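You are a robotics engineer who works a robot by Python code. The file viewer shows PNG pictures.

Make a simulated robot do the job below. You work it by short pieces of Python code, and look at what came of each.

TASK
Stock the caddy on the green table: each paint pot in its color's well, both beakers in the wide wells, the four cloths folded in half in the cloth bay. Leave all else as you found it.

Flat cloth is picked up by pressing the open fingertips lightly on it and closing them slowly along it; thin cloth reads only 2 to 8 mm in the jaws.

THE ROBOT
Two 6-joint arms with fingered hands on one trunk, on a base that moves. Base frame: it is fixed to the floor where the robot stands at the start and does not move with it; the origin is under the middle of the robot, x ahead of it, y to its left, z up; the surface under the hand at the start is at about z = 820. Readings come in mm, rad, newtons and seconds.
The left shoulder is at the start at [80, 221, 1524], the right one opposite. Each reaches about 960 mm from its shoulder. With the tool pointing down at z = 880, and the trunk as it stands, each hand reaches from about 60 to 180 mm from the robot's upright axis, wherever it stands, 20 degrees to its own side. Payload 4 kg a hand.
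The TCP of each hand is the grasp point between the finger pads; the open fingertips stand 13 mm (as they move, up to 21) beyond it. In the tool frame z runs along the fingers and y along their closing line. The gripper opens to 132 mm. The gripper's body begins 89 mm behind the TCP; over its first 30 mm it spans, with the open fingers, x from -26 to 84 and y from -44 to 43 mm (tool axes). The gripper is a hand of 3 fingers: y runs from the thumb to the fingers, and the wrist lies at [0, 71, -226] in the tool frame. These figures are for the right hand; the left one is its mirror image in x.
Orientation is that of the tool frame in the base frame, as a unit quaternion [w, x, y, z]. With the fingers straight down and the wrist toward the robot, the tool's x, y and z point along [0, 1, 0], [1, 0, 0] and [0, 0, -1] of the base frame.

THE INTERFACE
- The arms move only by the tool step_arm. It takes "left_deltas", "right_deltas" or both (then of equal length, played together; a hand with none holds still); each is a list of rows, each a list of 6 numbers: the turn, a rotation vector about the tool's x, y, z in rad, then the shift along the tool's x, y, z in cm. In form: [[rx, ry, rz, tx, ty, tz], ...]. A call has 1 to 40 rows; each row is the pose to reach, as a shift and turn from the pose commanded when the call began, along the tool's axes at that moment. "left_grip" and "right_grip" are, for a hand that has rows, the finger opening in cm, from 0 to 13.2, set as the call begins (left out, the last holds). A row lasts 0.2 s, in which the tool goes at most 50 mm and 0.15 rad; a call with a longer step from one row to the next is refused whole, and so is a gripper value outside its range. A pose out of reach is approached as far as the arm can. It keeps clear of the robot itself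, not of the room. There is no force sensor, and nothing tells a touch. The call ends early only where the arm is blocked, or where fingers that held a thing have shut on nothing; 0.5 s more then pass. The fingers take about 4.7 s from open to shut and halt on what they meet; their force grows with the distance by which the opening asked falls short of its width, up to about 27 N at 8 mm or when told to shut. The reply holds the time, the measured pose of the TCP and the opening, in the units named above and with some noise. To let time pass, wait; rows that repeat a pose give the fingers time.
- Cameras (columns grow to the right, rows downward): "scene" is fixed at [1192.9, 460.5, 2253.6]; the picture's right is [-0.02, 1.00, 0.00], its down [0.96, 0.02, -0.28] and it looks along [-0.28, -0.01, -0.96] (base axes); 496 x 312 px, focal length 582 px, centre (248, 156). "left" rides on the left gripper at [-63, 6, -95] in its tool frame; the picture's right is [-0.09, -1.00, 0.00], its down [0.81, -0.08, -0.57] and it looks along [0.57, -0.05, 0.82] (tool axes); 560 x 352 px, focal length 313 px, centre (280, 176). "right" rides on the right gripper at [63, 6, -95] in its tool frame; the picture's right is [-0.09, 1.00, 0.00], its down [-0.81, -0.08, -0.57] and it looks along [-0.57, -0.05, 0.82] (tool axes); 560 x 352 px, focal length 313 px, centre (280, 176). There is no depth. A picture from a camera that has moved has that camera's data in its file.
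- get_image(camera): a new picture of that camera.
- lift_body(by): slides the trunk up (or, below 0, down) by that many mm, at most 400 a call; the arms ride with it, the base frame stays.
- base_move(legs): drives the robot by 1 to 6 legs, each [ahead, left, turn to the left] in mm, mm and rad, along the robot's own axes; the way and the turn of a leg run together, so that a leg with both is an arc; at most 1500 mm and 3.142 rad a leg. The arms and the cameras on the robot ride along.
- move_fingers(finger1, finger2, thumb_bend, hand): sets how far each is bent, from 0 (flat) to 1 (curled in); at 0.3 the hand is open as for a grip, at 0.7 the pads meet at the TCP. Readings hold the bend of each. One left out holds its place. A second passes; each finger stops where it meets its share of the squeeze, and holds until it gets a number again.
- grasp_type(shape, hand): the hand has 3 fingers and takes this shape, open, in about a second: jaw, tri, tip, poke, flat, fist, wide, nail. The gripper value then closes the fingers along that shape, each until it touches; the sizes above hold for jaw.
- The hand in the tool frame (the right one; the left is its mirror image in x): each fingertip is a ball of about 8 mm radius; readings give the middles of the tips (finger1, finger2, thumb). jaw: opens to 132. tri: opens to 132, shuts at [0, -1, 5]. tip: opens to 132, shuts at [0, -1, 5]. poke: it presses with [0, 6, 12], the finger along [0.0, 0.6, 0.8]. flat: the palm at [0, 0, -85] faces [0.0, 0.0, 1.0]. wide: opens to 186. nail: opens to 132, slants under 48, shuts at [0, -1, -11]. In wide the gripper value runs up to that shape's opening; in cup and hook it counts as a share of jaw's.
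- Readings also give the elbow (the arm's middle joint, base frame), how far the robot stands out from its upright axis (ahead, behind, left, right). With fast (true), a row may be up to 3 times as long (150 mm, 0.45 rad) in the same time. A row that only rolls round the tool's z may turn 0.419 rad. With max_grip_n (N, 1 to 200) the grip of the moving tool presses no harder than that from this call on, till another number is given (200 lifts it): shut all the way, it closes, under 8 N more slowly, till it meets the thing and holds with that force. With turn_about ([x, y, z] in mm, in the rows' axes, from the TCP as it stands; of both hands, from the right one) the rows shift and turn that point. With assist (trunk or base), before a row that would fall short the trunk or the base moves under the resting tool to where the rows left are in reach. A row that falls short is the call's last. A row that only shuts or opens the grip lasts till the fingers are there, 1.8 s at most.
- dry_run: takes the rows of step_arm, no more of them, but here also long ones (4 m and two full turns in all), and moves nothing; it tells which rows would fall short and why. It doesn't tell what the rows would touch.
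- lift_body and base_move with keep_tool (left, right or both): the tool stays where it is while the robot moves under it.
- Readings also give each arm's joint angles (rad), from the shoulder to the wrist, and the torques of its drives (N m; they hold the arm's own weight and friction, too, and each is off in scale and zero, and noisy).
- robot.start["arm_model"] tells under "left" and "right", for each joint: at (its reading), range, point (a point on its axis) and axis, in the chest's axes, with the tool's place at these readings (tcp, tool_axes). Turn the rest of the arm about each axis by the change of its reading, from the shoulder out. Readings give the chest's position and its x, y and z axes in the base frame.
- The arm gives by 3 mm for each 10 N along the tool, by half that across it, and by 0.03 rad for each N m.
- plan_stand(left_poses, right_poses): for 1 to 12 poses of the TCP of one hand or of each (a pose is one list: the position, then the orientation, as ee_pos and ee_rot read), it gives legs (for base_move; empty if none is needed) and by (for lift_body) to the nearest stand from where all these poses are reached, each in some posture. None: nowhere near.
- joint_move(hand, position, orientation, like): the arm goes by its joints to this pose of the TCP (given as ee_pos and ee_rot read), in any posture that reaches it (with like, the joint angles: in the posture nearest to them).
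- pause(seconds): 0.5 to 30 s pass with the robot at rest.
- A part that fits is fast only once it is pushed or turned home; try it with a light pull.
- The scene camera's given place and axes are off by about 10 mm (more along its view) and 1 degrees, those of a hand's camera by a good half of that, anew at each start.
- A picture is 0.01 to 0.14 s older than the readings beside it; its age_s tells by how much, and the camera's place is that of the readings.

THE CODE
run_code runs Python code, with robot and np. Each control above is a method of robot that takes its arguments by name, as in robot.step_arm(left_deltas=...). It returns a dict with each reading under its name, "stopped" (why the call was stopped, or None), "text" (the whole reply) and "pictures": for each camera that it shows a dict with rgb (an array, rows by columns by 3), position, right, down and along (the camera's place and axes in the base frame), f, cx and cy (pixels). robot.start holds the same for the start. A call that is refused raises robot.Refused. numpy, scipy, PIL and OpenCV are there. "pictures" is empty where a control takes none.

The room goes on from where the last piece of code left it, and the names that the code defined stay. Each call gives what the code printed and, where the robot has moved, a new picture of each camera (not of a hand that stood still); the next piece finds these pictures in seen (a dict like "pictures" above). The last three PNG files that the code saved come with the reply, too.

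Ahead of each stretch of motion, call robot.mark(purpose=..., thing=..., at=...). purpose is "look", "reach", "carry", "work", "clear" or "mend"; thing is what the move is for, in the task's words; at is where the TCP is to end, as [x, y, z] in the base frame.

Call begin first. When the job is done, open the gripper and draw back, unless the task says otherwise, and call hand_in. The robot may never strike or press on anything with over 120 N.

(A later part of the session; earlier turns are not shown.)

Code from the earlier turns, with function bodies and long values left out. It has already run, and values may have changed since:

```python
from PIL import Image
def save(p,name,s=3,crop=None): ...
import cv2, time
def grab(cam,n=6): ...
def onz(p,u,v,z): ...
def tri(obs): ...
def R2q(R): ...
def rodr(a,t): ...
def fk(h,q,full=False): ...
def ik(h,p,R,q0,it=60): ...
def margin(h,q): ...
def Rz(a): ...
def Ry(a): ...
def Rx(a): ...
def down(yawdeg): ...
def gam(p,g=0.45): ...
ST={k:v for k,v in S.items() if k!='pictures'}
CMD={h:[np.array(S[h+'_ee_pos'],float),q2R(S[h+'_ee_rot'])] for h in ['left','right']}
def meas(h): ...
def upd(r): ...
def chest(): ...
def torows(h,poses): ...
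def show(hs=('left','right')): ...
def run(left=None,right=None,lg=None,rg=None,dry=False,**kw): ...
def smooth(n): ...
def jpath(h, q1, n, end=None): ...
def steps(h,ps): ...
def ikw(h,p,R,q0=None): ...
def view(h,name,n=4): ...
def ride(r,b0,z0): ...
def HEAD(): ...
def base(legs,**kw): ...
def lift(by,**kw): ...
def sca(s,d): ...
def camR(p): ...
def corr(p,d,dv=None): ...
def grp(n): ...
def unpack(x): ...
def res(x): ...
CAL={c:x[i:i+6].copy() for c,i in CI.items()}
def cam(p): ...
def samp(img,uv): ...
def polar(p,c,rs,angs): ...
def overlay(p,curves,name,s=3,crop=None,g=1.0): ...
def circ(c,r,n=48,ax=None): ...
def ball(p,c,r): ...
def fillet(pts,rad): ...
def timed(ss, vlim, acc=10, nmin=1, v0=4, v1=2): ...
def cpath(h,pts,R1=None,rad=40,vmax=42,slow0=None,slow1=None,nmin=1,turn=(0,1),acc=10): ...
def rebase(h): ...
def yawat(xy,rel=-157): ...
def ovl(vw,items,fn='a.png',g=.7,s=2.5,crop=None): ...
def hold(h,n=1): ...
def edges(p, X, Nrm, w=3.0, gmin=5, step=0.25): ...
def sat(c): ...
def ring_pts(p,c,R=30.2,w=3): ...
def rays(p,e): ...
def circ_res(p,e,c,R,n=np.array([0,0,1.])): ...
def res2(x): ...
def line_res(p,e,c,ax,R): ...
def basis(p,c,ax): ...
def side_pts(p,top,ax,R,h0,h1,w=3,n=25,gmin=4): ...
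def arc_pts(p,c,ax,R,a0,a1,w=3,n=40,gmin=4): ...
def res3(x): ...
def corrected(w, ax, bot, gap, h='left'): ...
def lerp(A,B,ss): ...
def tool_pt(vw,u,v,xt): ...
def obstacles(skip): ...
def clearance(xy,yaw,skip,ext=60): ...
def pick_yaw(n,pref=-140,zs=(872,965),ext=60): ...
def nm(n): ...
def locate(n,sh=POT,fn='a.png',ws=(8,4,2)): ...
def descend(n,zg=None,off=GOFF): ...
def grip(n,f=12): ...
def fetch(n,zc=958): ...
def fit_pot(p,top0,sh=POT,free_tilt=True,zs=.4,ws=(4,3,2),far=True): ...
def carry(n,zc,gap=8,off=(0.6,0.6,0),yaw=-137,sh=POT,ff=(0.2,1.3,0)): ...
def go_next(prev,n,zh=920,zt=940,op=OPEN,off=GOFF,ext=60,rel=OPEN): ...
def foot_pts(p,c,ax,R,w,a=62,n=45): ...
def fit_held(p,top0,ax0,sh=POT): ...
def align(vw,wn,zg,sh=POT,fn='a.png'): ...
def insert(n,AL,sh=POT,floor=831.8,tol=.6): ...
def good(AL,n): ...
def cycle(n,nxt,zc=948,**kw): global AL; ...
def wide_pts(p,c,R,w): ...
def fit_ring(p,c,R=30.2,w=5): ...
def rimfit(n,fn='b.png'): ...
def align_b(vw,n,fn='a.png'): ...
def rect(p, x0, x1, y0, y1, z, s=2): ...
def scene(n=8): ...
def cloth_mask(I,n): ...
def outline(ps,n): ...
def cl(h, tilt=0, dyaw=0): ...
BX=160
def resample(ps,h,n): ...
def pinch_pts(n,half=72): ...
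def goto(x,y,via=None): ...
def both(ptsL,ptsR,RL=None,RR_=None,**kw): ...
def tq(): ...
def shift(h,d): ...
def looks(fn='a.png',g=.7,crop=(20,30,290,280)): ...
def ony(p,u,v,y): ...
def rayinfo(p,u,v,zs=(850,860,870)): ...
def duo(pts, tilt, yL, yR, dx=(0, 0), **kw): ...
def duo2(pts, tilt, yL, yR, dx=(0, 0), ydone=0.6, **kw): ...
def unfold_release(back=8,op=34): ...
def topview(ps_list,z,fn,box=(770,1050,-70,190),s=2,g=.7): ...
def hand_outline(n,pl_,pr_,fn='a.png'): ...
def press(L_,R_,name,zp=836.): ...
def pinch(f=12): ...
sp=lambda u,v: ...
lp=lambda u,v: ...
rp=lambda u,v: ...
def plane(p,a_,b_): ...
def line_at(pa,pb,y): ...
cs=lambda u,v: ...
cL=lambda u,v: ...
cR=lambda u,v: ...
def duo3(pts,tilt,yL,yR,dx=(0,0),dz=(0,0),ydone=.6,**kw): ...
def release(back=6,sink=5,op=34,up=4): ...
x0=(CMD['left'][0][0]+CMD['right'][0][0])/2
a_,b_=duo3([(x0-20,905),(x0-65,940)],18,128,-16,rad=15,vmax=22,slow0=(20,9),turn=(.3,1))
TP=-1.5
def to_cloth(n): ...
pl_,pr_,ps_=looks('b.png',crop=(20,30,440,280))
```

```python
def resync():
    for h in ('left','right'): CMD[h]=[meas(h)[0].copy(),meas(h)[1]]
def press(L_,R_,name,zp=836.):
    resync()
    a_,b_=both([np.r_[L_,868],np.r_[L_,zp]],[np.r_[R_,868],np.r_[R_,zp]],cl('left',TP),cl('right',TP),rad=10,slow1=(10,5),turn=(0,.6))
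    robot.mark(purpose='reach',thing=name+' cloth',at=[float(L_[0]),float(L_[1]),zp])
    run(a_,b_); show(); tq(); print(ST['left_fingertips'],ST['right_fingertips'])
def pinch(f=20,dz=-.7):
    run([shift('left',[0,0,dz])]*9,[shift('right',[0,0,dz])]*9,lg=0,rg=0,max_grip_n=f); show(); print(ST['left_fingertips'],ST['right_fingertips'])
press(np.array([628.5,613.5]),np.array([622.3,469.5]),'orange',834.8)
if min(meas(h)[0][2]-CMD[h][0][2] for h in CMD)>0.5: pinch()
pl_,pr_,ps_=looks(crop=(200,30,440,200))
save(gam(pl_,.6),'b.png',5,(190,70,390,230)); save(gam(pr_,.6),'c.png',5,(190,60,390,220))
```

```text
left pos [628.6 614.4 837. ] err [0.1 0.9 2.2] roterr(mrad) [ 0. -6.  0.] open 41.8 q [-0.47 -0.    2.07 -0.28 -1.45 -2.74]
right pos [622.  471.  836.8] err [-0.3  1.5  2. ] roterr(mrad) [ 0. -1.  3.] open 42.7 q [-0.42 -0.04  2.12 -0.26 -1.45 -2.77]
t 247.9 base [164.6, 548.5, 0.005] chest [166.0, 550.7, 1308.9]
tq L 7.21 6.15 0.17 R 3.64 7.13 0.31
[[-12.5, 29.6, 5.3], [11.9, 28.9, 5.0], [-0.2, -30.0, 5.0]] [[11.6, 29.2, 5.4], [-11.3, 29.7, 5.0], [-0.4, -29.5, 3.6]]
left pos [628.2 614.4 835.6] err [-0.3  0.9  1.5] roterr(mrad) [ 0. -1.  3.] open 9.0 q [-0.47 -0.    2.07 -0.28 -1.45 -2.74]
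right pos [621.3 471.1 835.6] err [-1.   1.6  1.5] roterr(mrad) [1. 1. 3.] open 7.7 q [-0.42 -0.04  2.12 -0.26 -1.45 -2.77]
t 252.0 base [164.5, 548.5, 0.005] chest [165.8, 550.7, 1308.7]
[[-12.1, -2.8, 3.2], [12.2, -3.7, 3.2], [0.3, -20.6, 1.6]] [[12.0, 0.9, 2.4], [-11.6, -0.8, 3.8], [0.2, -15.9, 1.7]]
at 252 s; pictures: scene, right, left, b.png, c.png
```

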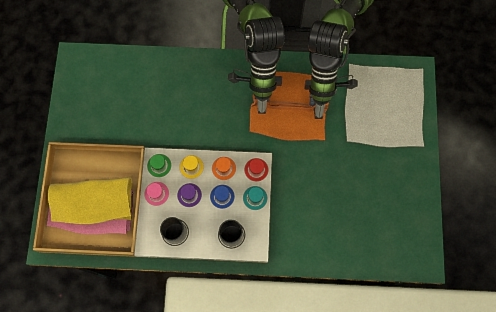

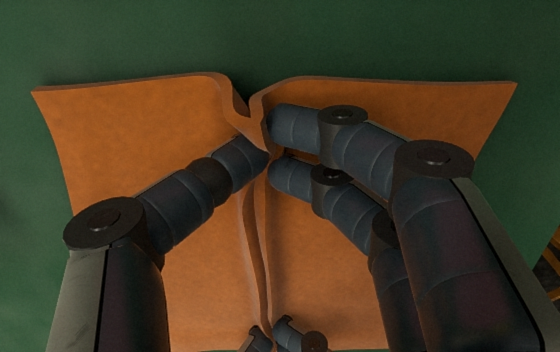

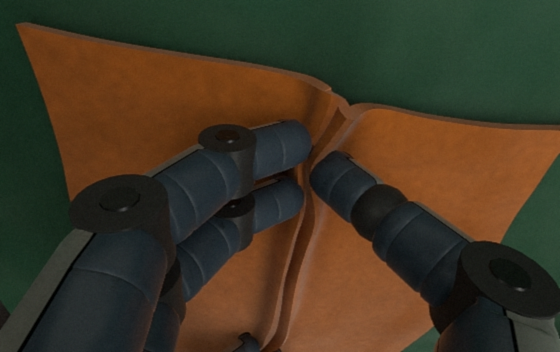

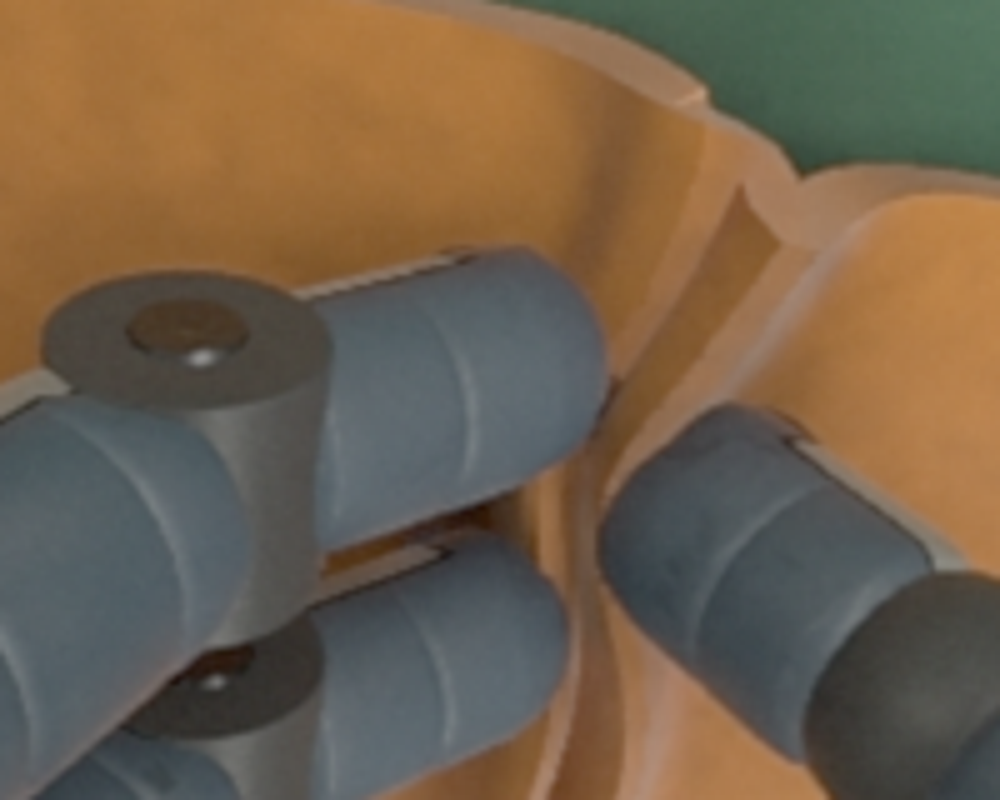

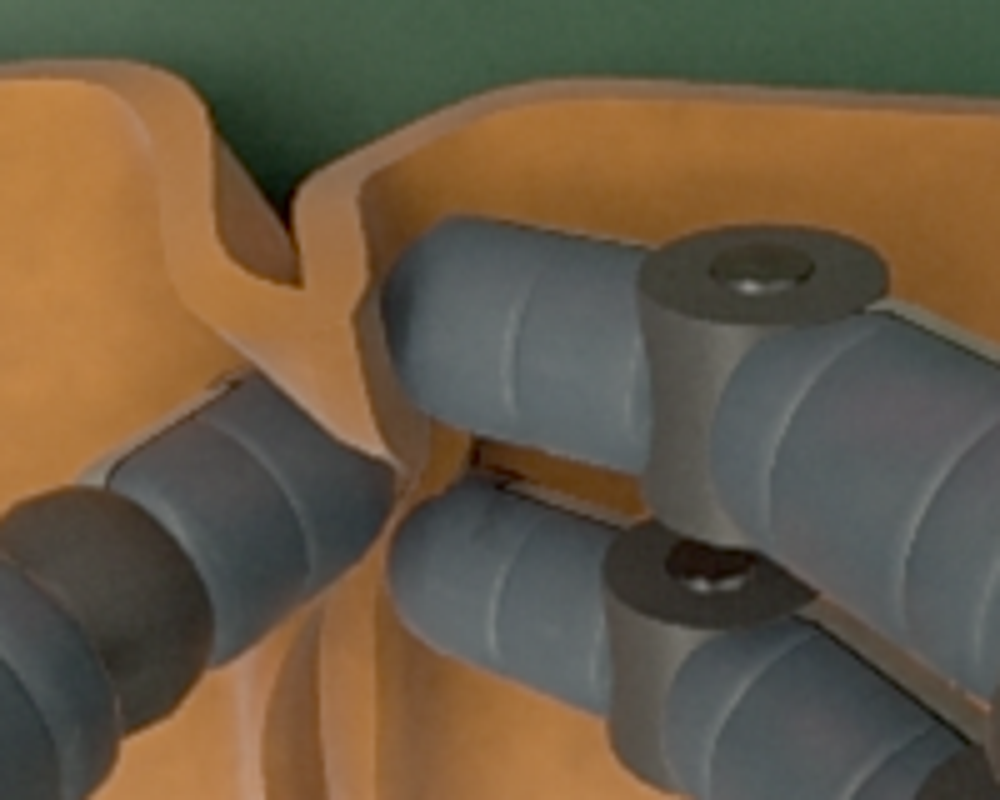

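```python
def liftc(name,x=630):
    L0p=CMD['left'][0].copy(); R0p=CMD['right'][0].copy()
    a_,b_=both([[L0p[0],L0p[1],880],[x,L0p[1],965]],[[R0p[0],R0p[1],880],[x,R0p[1],965]],rad=15,slow0=(24,8),vmax=20)
    robot.mark(purpose='work',thing=name+' cloth',at=[float(x),float(L0p[1]),965.])
    run(a_,b_); show(); print(ST['left_fingertips'],ST['right_fingertips'])
liftc('orange',628)
pl_,pr_,ps_=looks(crop=(200,30,440,200))
```

```text
left pos [628.3 615.3 964.6] err [ 0.3  1.8 -0.4] roterr(mrad) [ 0. -1.  3.] open 8.6 q [-0.47  0.2   2.27 -0.29 -1.84 -2.85]
right pos [627.8 471.3 965.4] err [-0.2  1.8  0.4] roterr(mrad) [ 0. -1.  3.] open 7.7 q [-0.41  0.18  2.3  -0.27 -1.84 -2.88]
t 254.7 base [164.5, 548.5, 0.005] chest [167.4, 550.7, 1308.6]
[[-12.1, -2.8, 3.2], [12.2, -3.7, 3.2], [0.3, -20.6, 1.6]] [[12.0, 0.9, 2.4], [-11.6, -0.8, 3.8], [0.2, -15.9, 1.7]]
at 256 s; pictures: scene, right, left
```

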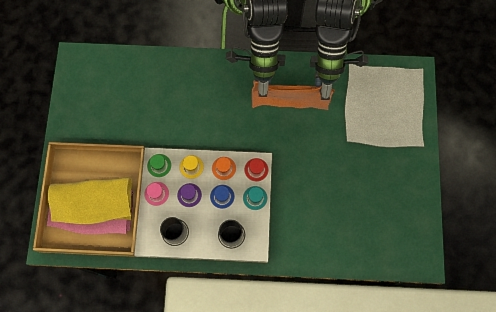

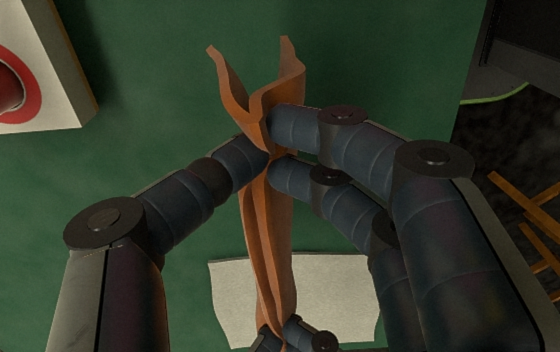

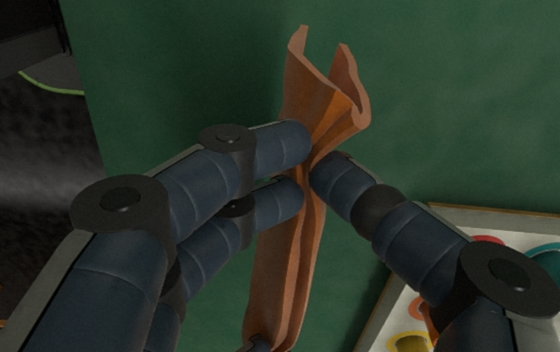

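```python
robot.mark(purpose='carry',thing='orange cloth',at=[922.,129.,872.])
goto(BX,50); show()
resync(); YL,YR=130.,-14.
if min(ST['left_opening'],ST['right_opening'])>3:
    a_,b_=duo3([(700,996),(987,996),(987,946)],13,YL,YR,dx=(-1,1),rad=[(40,40),(40,30)],vmax=28,acc=6,slow1=(15,8),turn=(0,.45))
    r=run(a_,b_,dry=True)
    if 'every row' in r['text']:
        run(a_,b_); show(); print(ST['left_fingertips'],ST['right_fingertips'])
pl_,pr_,ps_=looks()
```

```text
left pos [622.2  98.2 964.5] err [-0.21  0.43 -0.5 ] roterr(mrad) [-0. -1.  2.] open 8.6 q [-0.47  0.2   2.27 -0.29 -1.84 -2.85]
right pos [621.4 -45.4 965.3] err [-0.32  0.82  0.3 ] roterr(mrad) [-0.  2.  2.] open 7.7 q [-0.41  0.18  2.3  -0.27 -1.84 -2.88]
t 259.2 base [158.6, 35.0, -0.0] chest [161.4, 36.6, 1308.6]
every row is in reach
left fingertips at the last pose, as now bent (base frame): [[990.0, 141.0, 944.0], [991.0, 117.0, 944.0], [1007.0, 129.0, 949.0]]
right fingertips at the last pose, as now bent (base frame): [[988.0, -27.0, 945.0], [990.0, -3.0, 943.0], [1004.0, -15.0, 948.0]]
left pos [986.8 128.7 945.6] err [ 0.8 -1.3 -0.4] roterr(mrad) [1. 4. 0.] open 7.5 q [-0.2   0.82  1.06 -0.19 -0.98 -2.91]
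right pos [988.5 -14.2 945.9] err [ 0.5 -0.2 -0.1] roterr(mrad) [ 4. -1.  2.] open 7.7 q [-0.27  0.86  1.   -0.26 -0.96 -2.83]
t 264.0 base [158.6, 34.9, -0.0] chest [164.0, 35.3, 1308.6]
[[-12.8, -4.3, 2.5], [12.2, -3.7, 3.2], [0.5, -21.4, 2.8]] [[12.0, 0.9, 2.4], [-11.6, -0.8, 3.8], [0.2, -15.9, 1.7]]
at 264 s; pictures: scene, right, left, a.png
```

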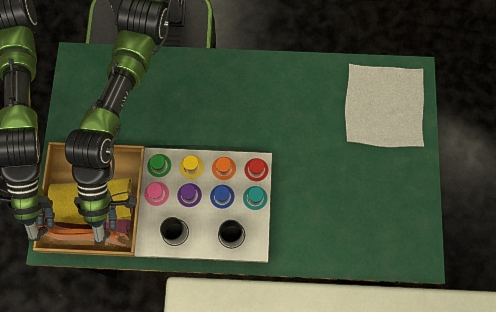

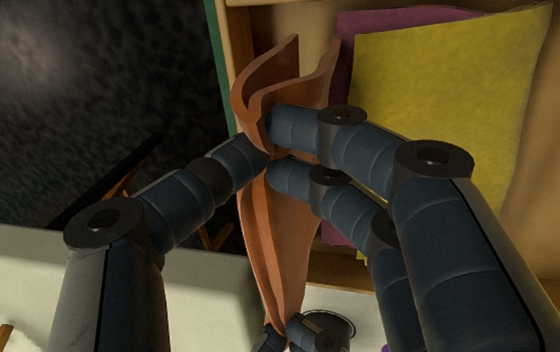

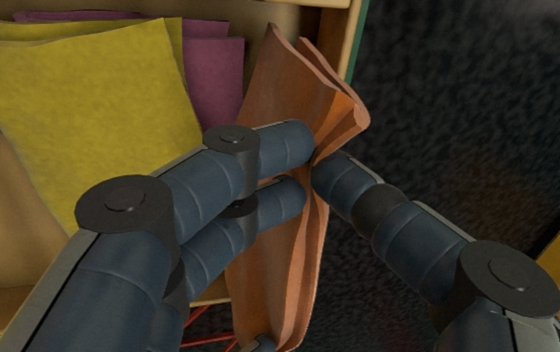

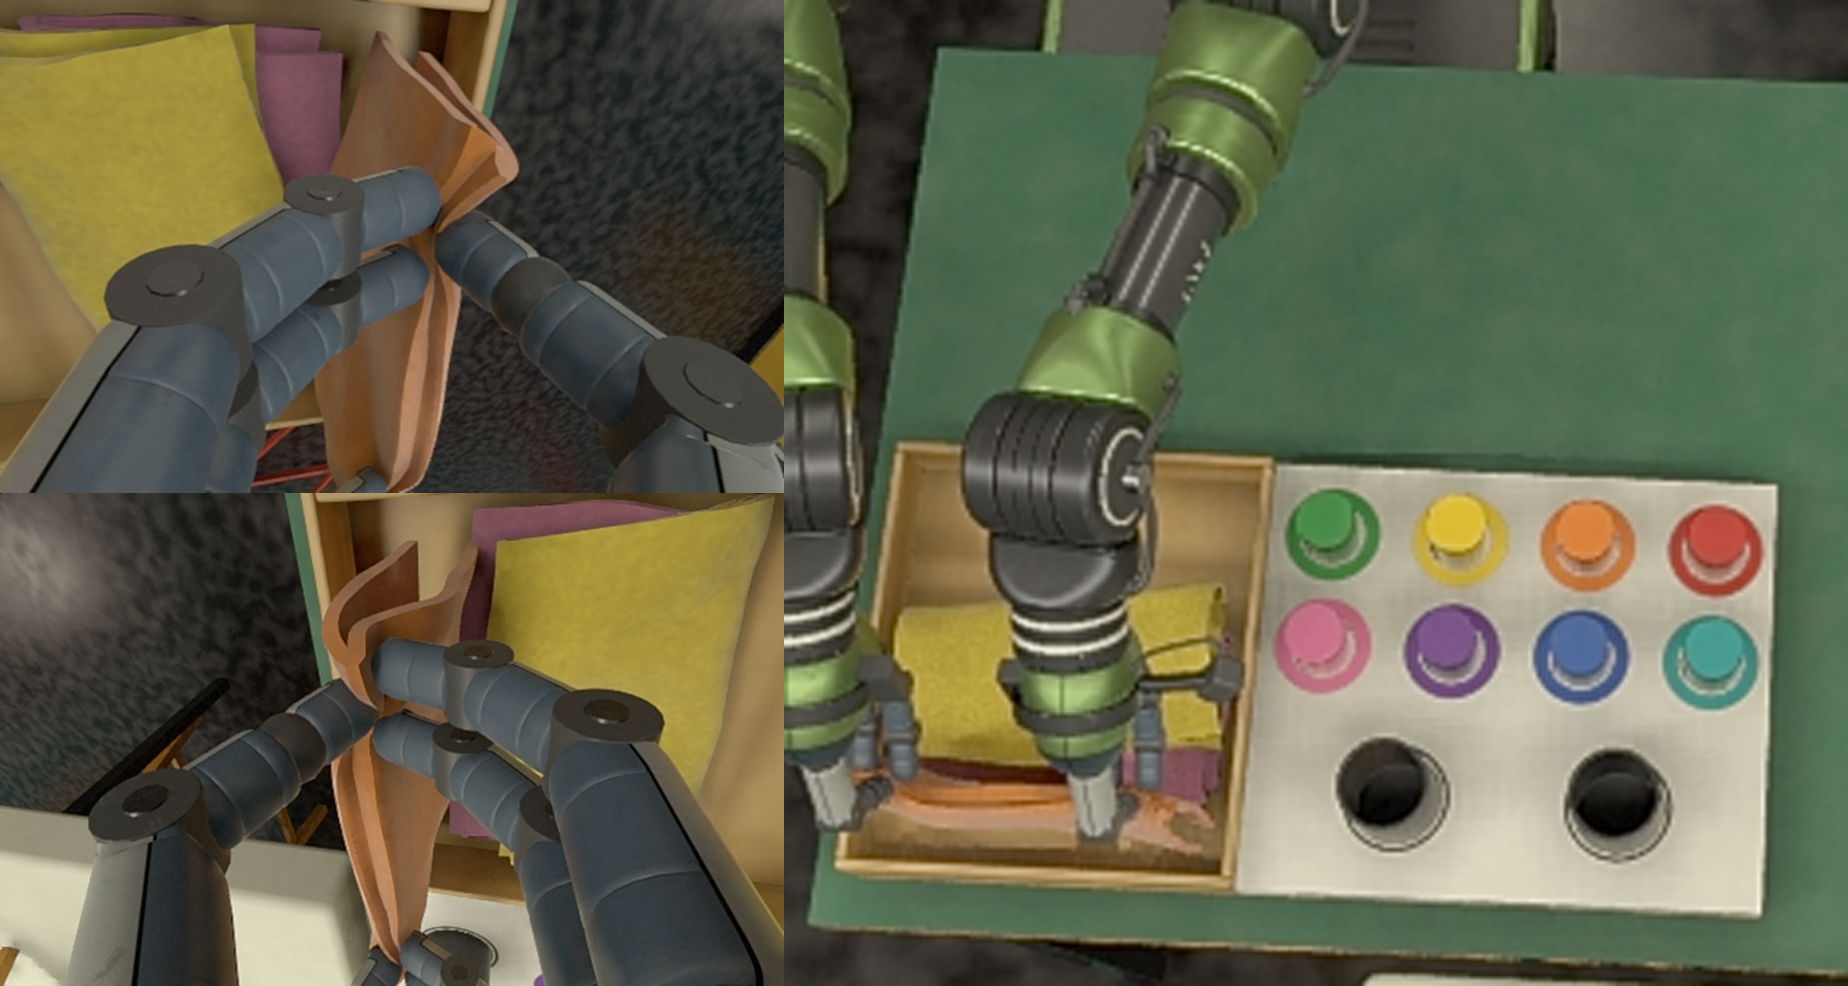

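```python
rebase('left'); rebase('right')
a_,b_=duo3([(987,933),(972,926),(955,915),(934,896),(917,878)],27,YL,YR,dx=(-2,2),dz=(-2,2),rad=8,vmax=11,acc=4,turn=(0,.9))
robot.mark(purpose='work',thing='orange cloth',at=[915.,YL,876.])
run(a_,b_); show(); tq()
pl_,pr_,ps_=looks()
```

```text
left pos [914.7 129.8 876.6] err [-0.3 -0.2  0.6] roterr(mrad) [ 1.  3. -4.] open 7.0 q [-0.24  0.41  1.46 -0.33 -0.74 -2.8 ]
right pos [918.5 -13.9 880.4] err [-0.5  0.1  0.4] roterr(mrad) [-1. -3.  4.] open 7.7 q [-0.32  0.46  1.4  -0.44 -0.75 -2.69]
t 266.8 base [158.6, 34.9, -0.0] chest [162.6, 35.3, 1308.7]
tq L 18.1 9.62 0.97 R 14.39 10.04 1.24
at 267 s; pictures: scene, right, left, a.png
```

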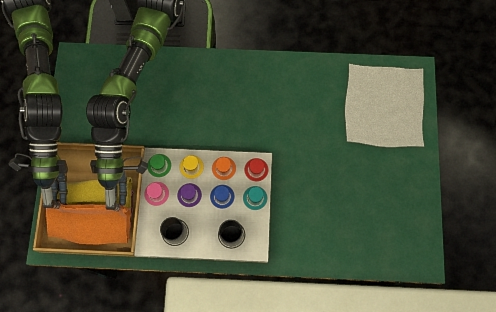

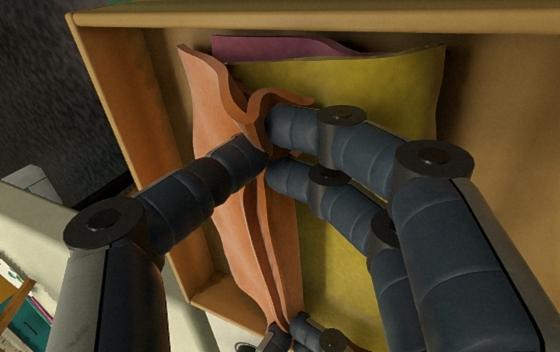

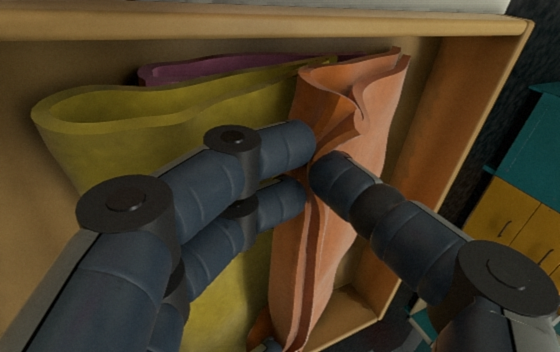

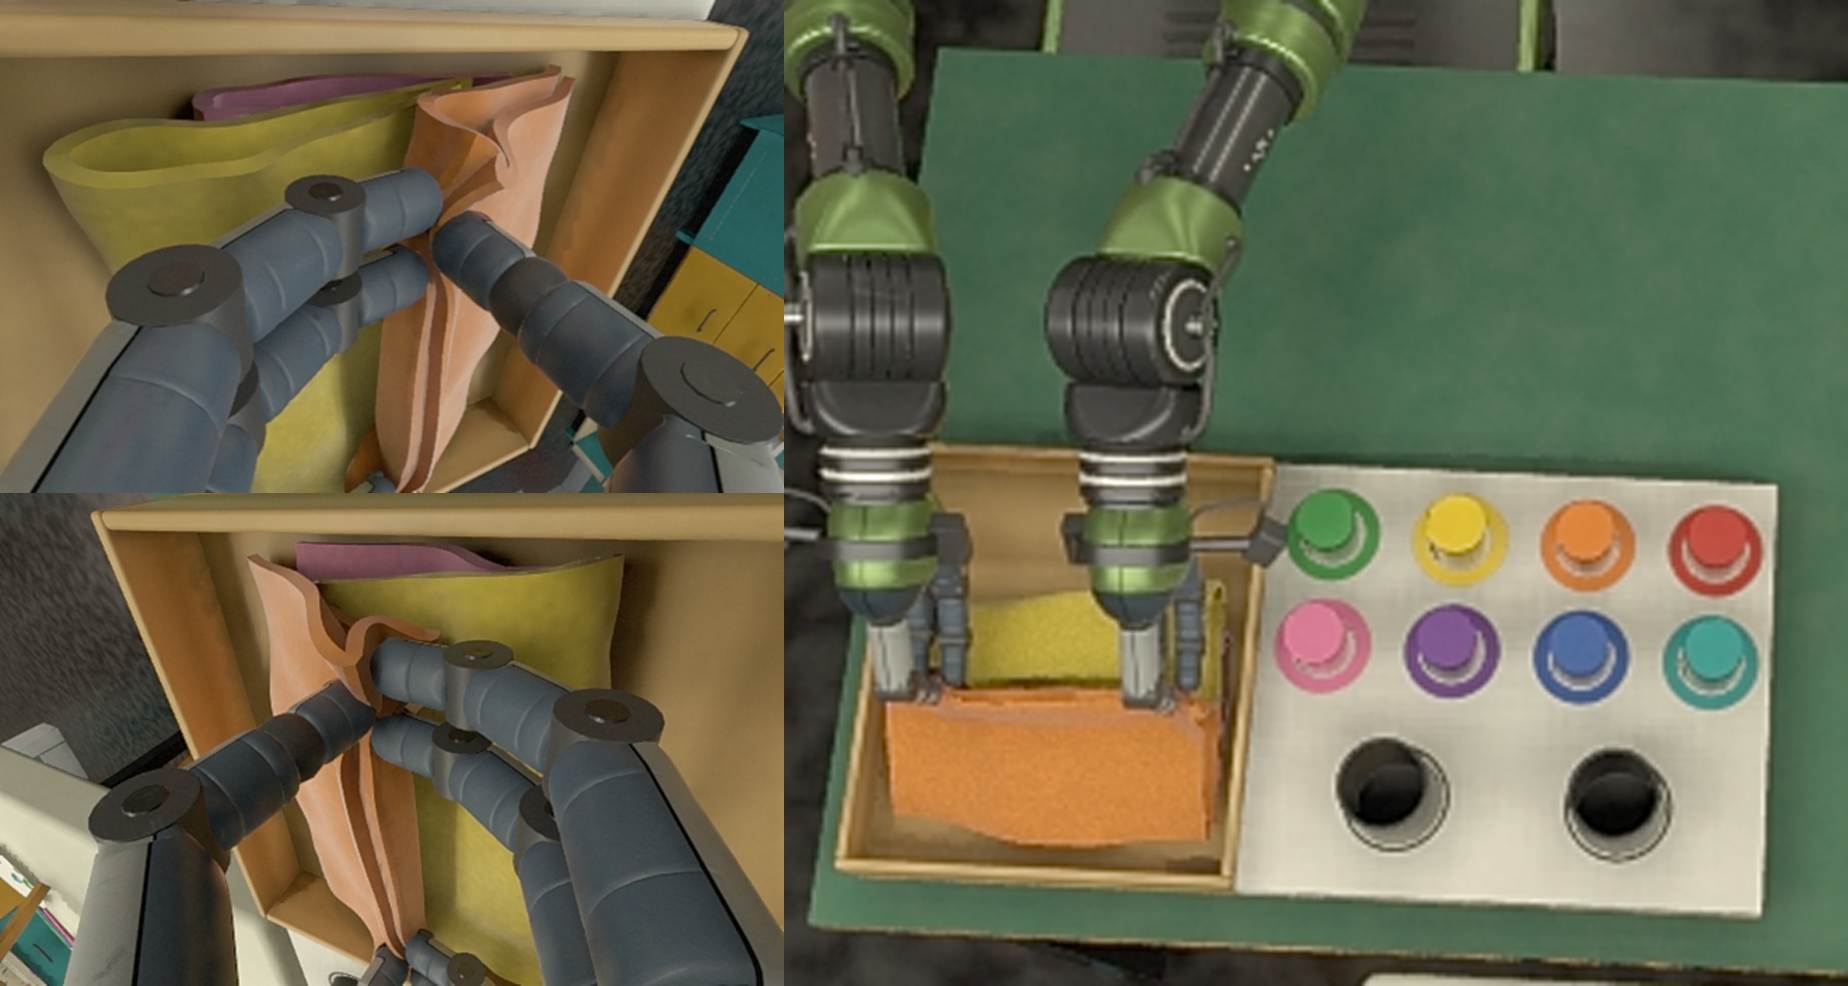

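```python
a1=corr(dict(grab('right',8)),CAL['right']); a2=corr(dict(grab('left',8)),CAL['left'])
save(gam(a1,.5),'a.png',7,(160,20,380,200)); save(gam(a2,.5),'b.png',8,(200,230,360,352)); save(gam(a2,.55),'c.png',7,(260,30,440,170))
```

```text
at 267 s; pictures: a.png, b.png, c.png
```

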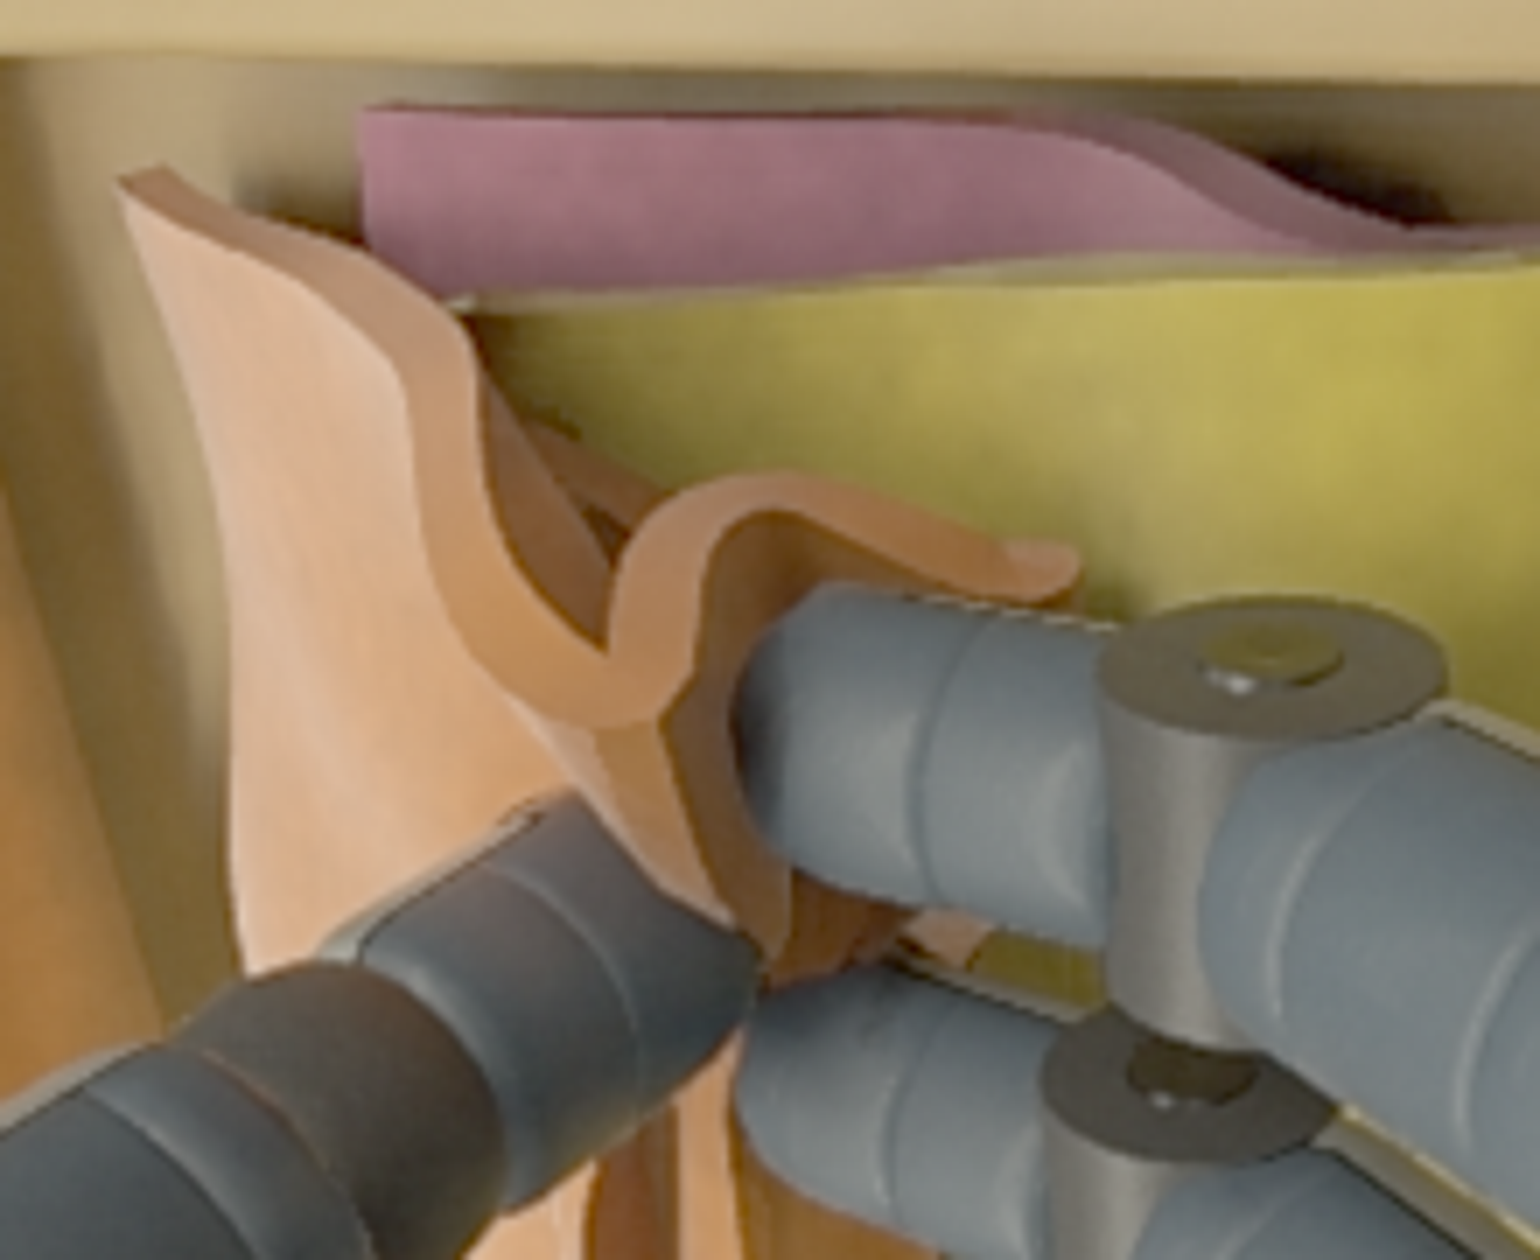

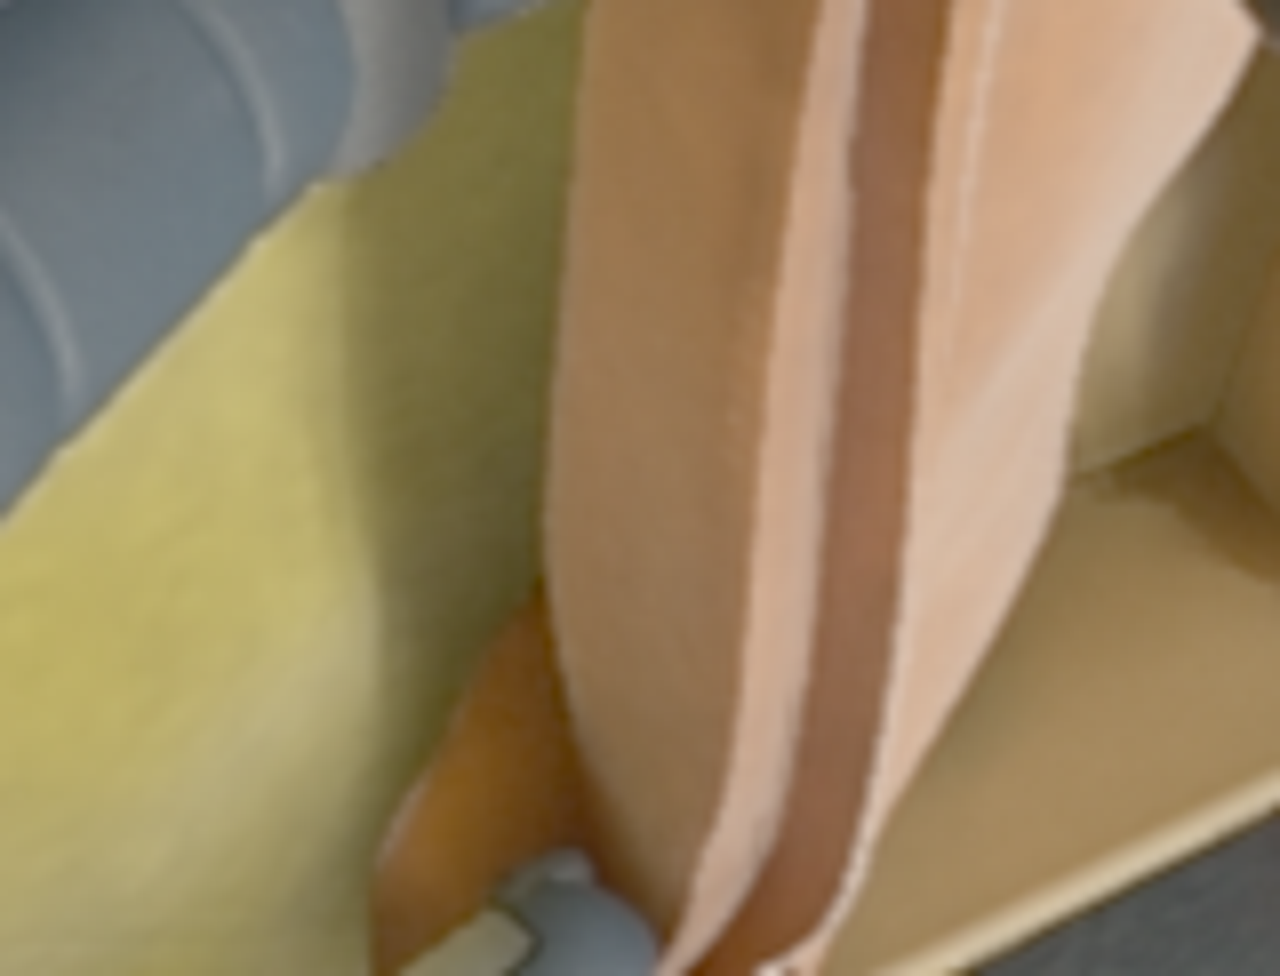

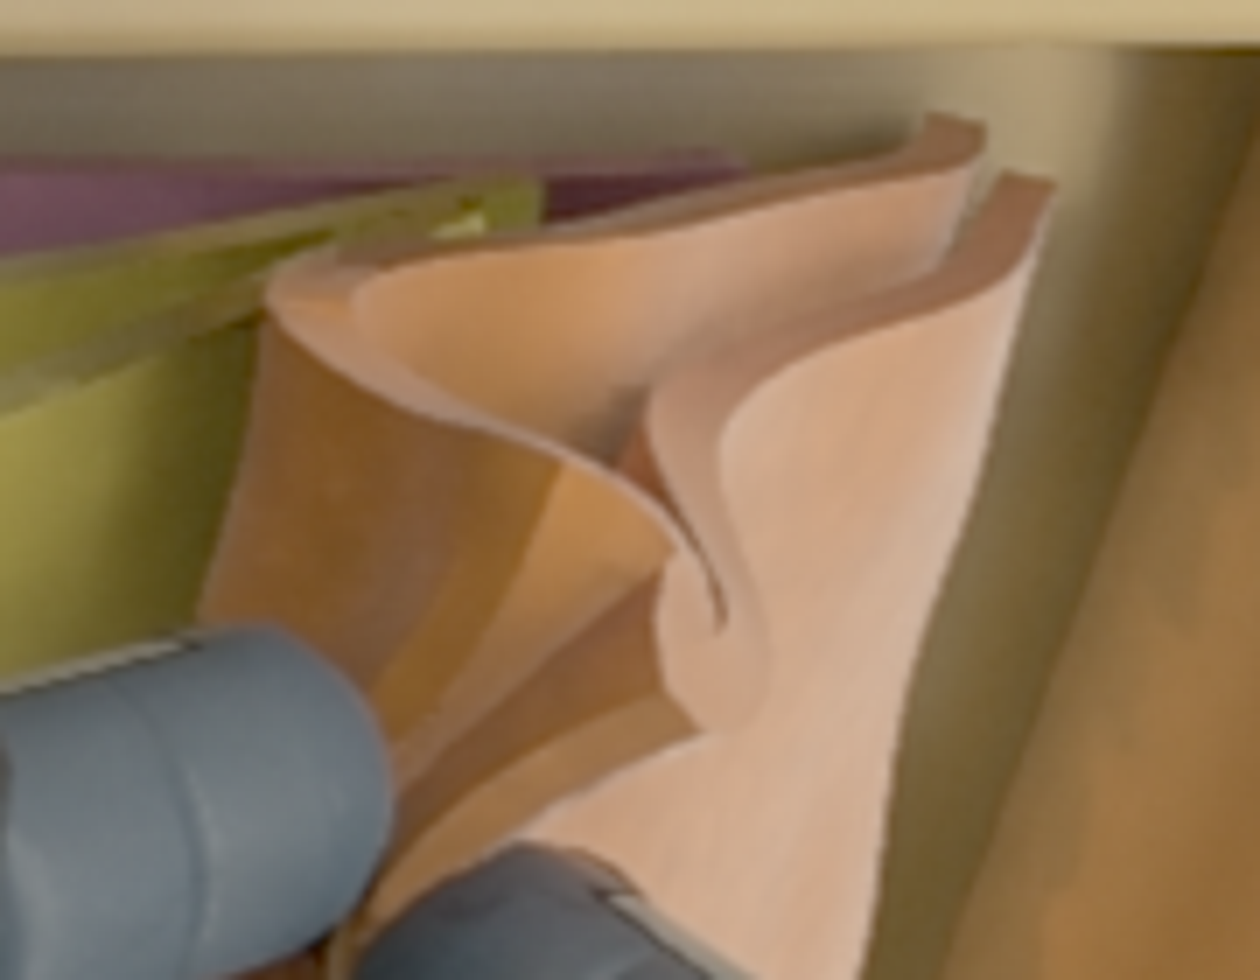

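```python
import inspect
pl_,pr_,ps_=looks()
save(pl_,'l.png',2); save(pr_,'r.png',2)
print(meas('left'),meas('right'))
```

```text
(array([914.7, 129.8, 876.6]), array([[-0.  , -0.89,  0.45],
       [-1.  ,  0.  , -0.  ],
       [-0.  , -0.45, -0.89]])) (array([918.5, -13.9, 880.4]), array([[ 0.  , -0.89,  0.46],
       [-1.  , -0.  ,  0.  ],
       [ 0.  , -0.46, -0.89]]))
at 267 s; pictures: a.png, l.png, r.png
```

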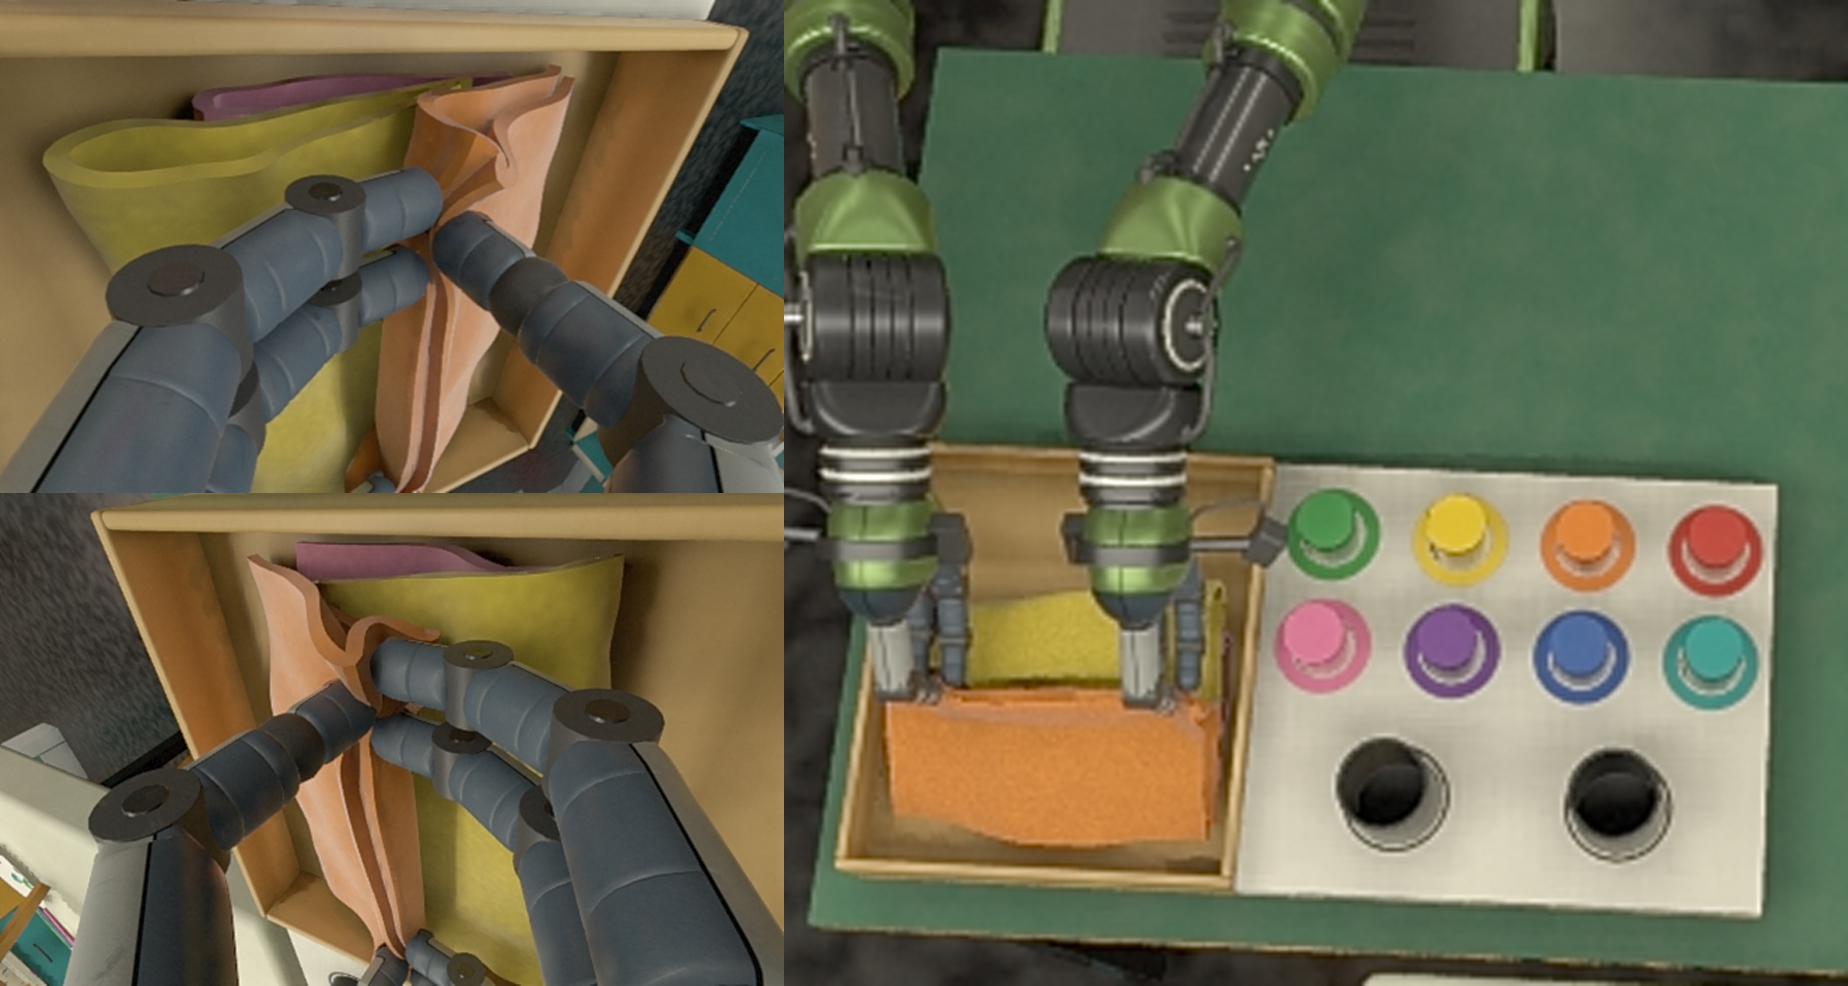

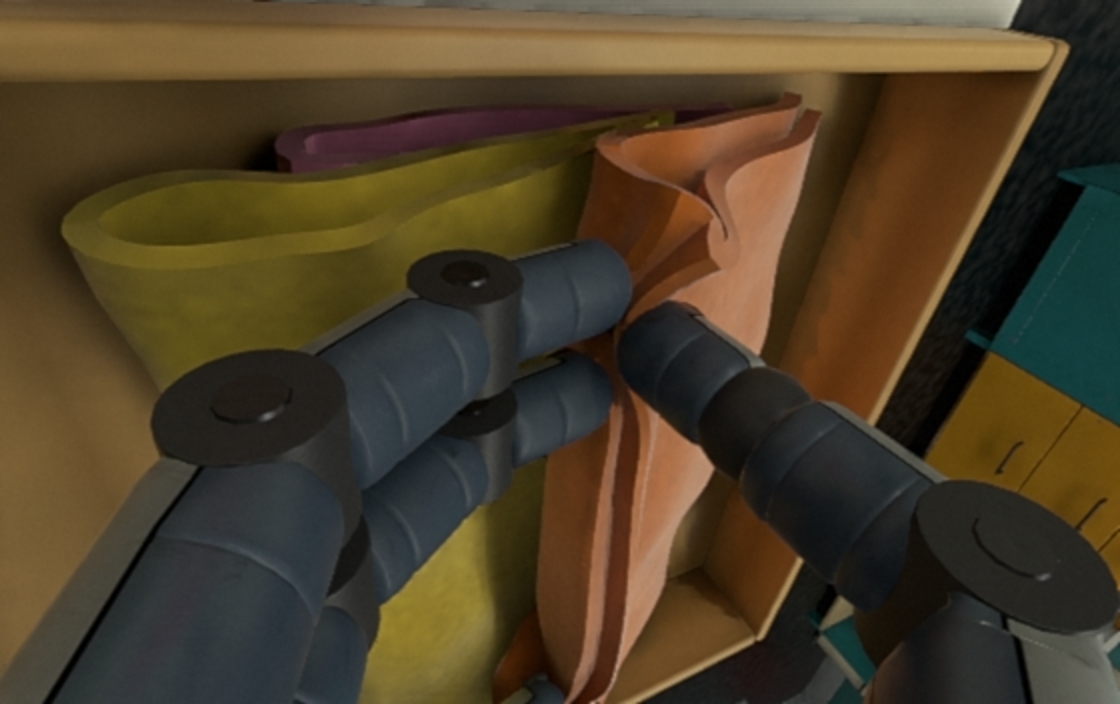

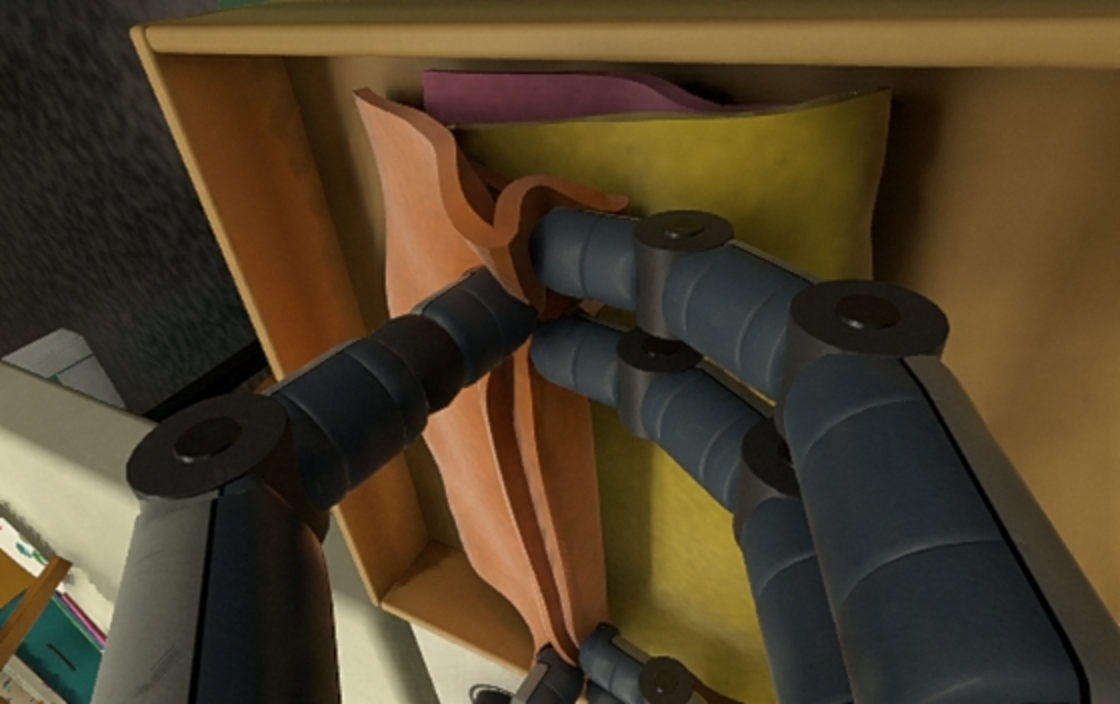

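```python
def zoom(p,crop,fn,s=6,g=.55):
    I=(255*(np.clip(p['rgb'],0,255)/255)**g).astype(np.uint8)[crop[1]:crop[3],crop[0]:crop[2]]
    Image.fromarray(cv2.resize(I,None,fx=s,fy=s,interpolation=cv2.INTER_CUBIC)).save(fn)
zoom(pr_,(165,25,345,190),'r.png',6)
zoom(pl_,(220,250,340,352),'l.png',7)
for px,z in (((360/2,92/2),838),((625/2,205/2),856),((455/2,135/2),850),((600/2,310/2),856),((590/2,400/2),858),((605/2,615/2),858)):
    print(px,onz(pr_,px,z))
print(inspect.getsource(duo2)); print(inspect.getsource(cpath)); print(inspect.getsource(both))
```

```text
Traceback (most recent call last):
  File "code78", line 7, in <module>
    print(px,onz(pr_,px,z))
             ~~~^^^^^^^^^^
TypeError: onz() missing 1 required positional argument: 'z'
at 267 s; pictures: r.png, l.png
```

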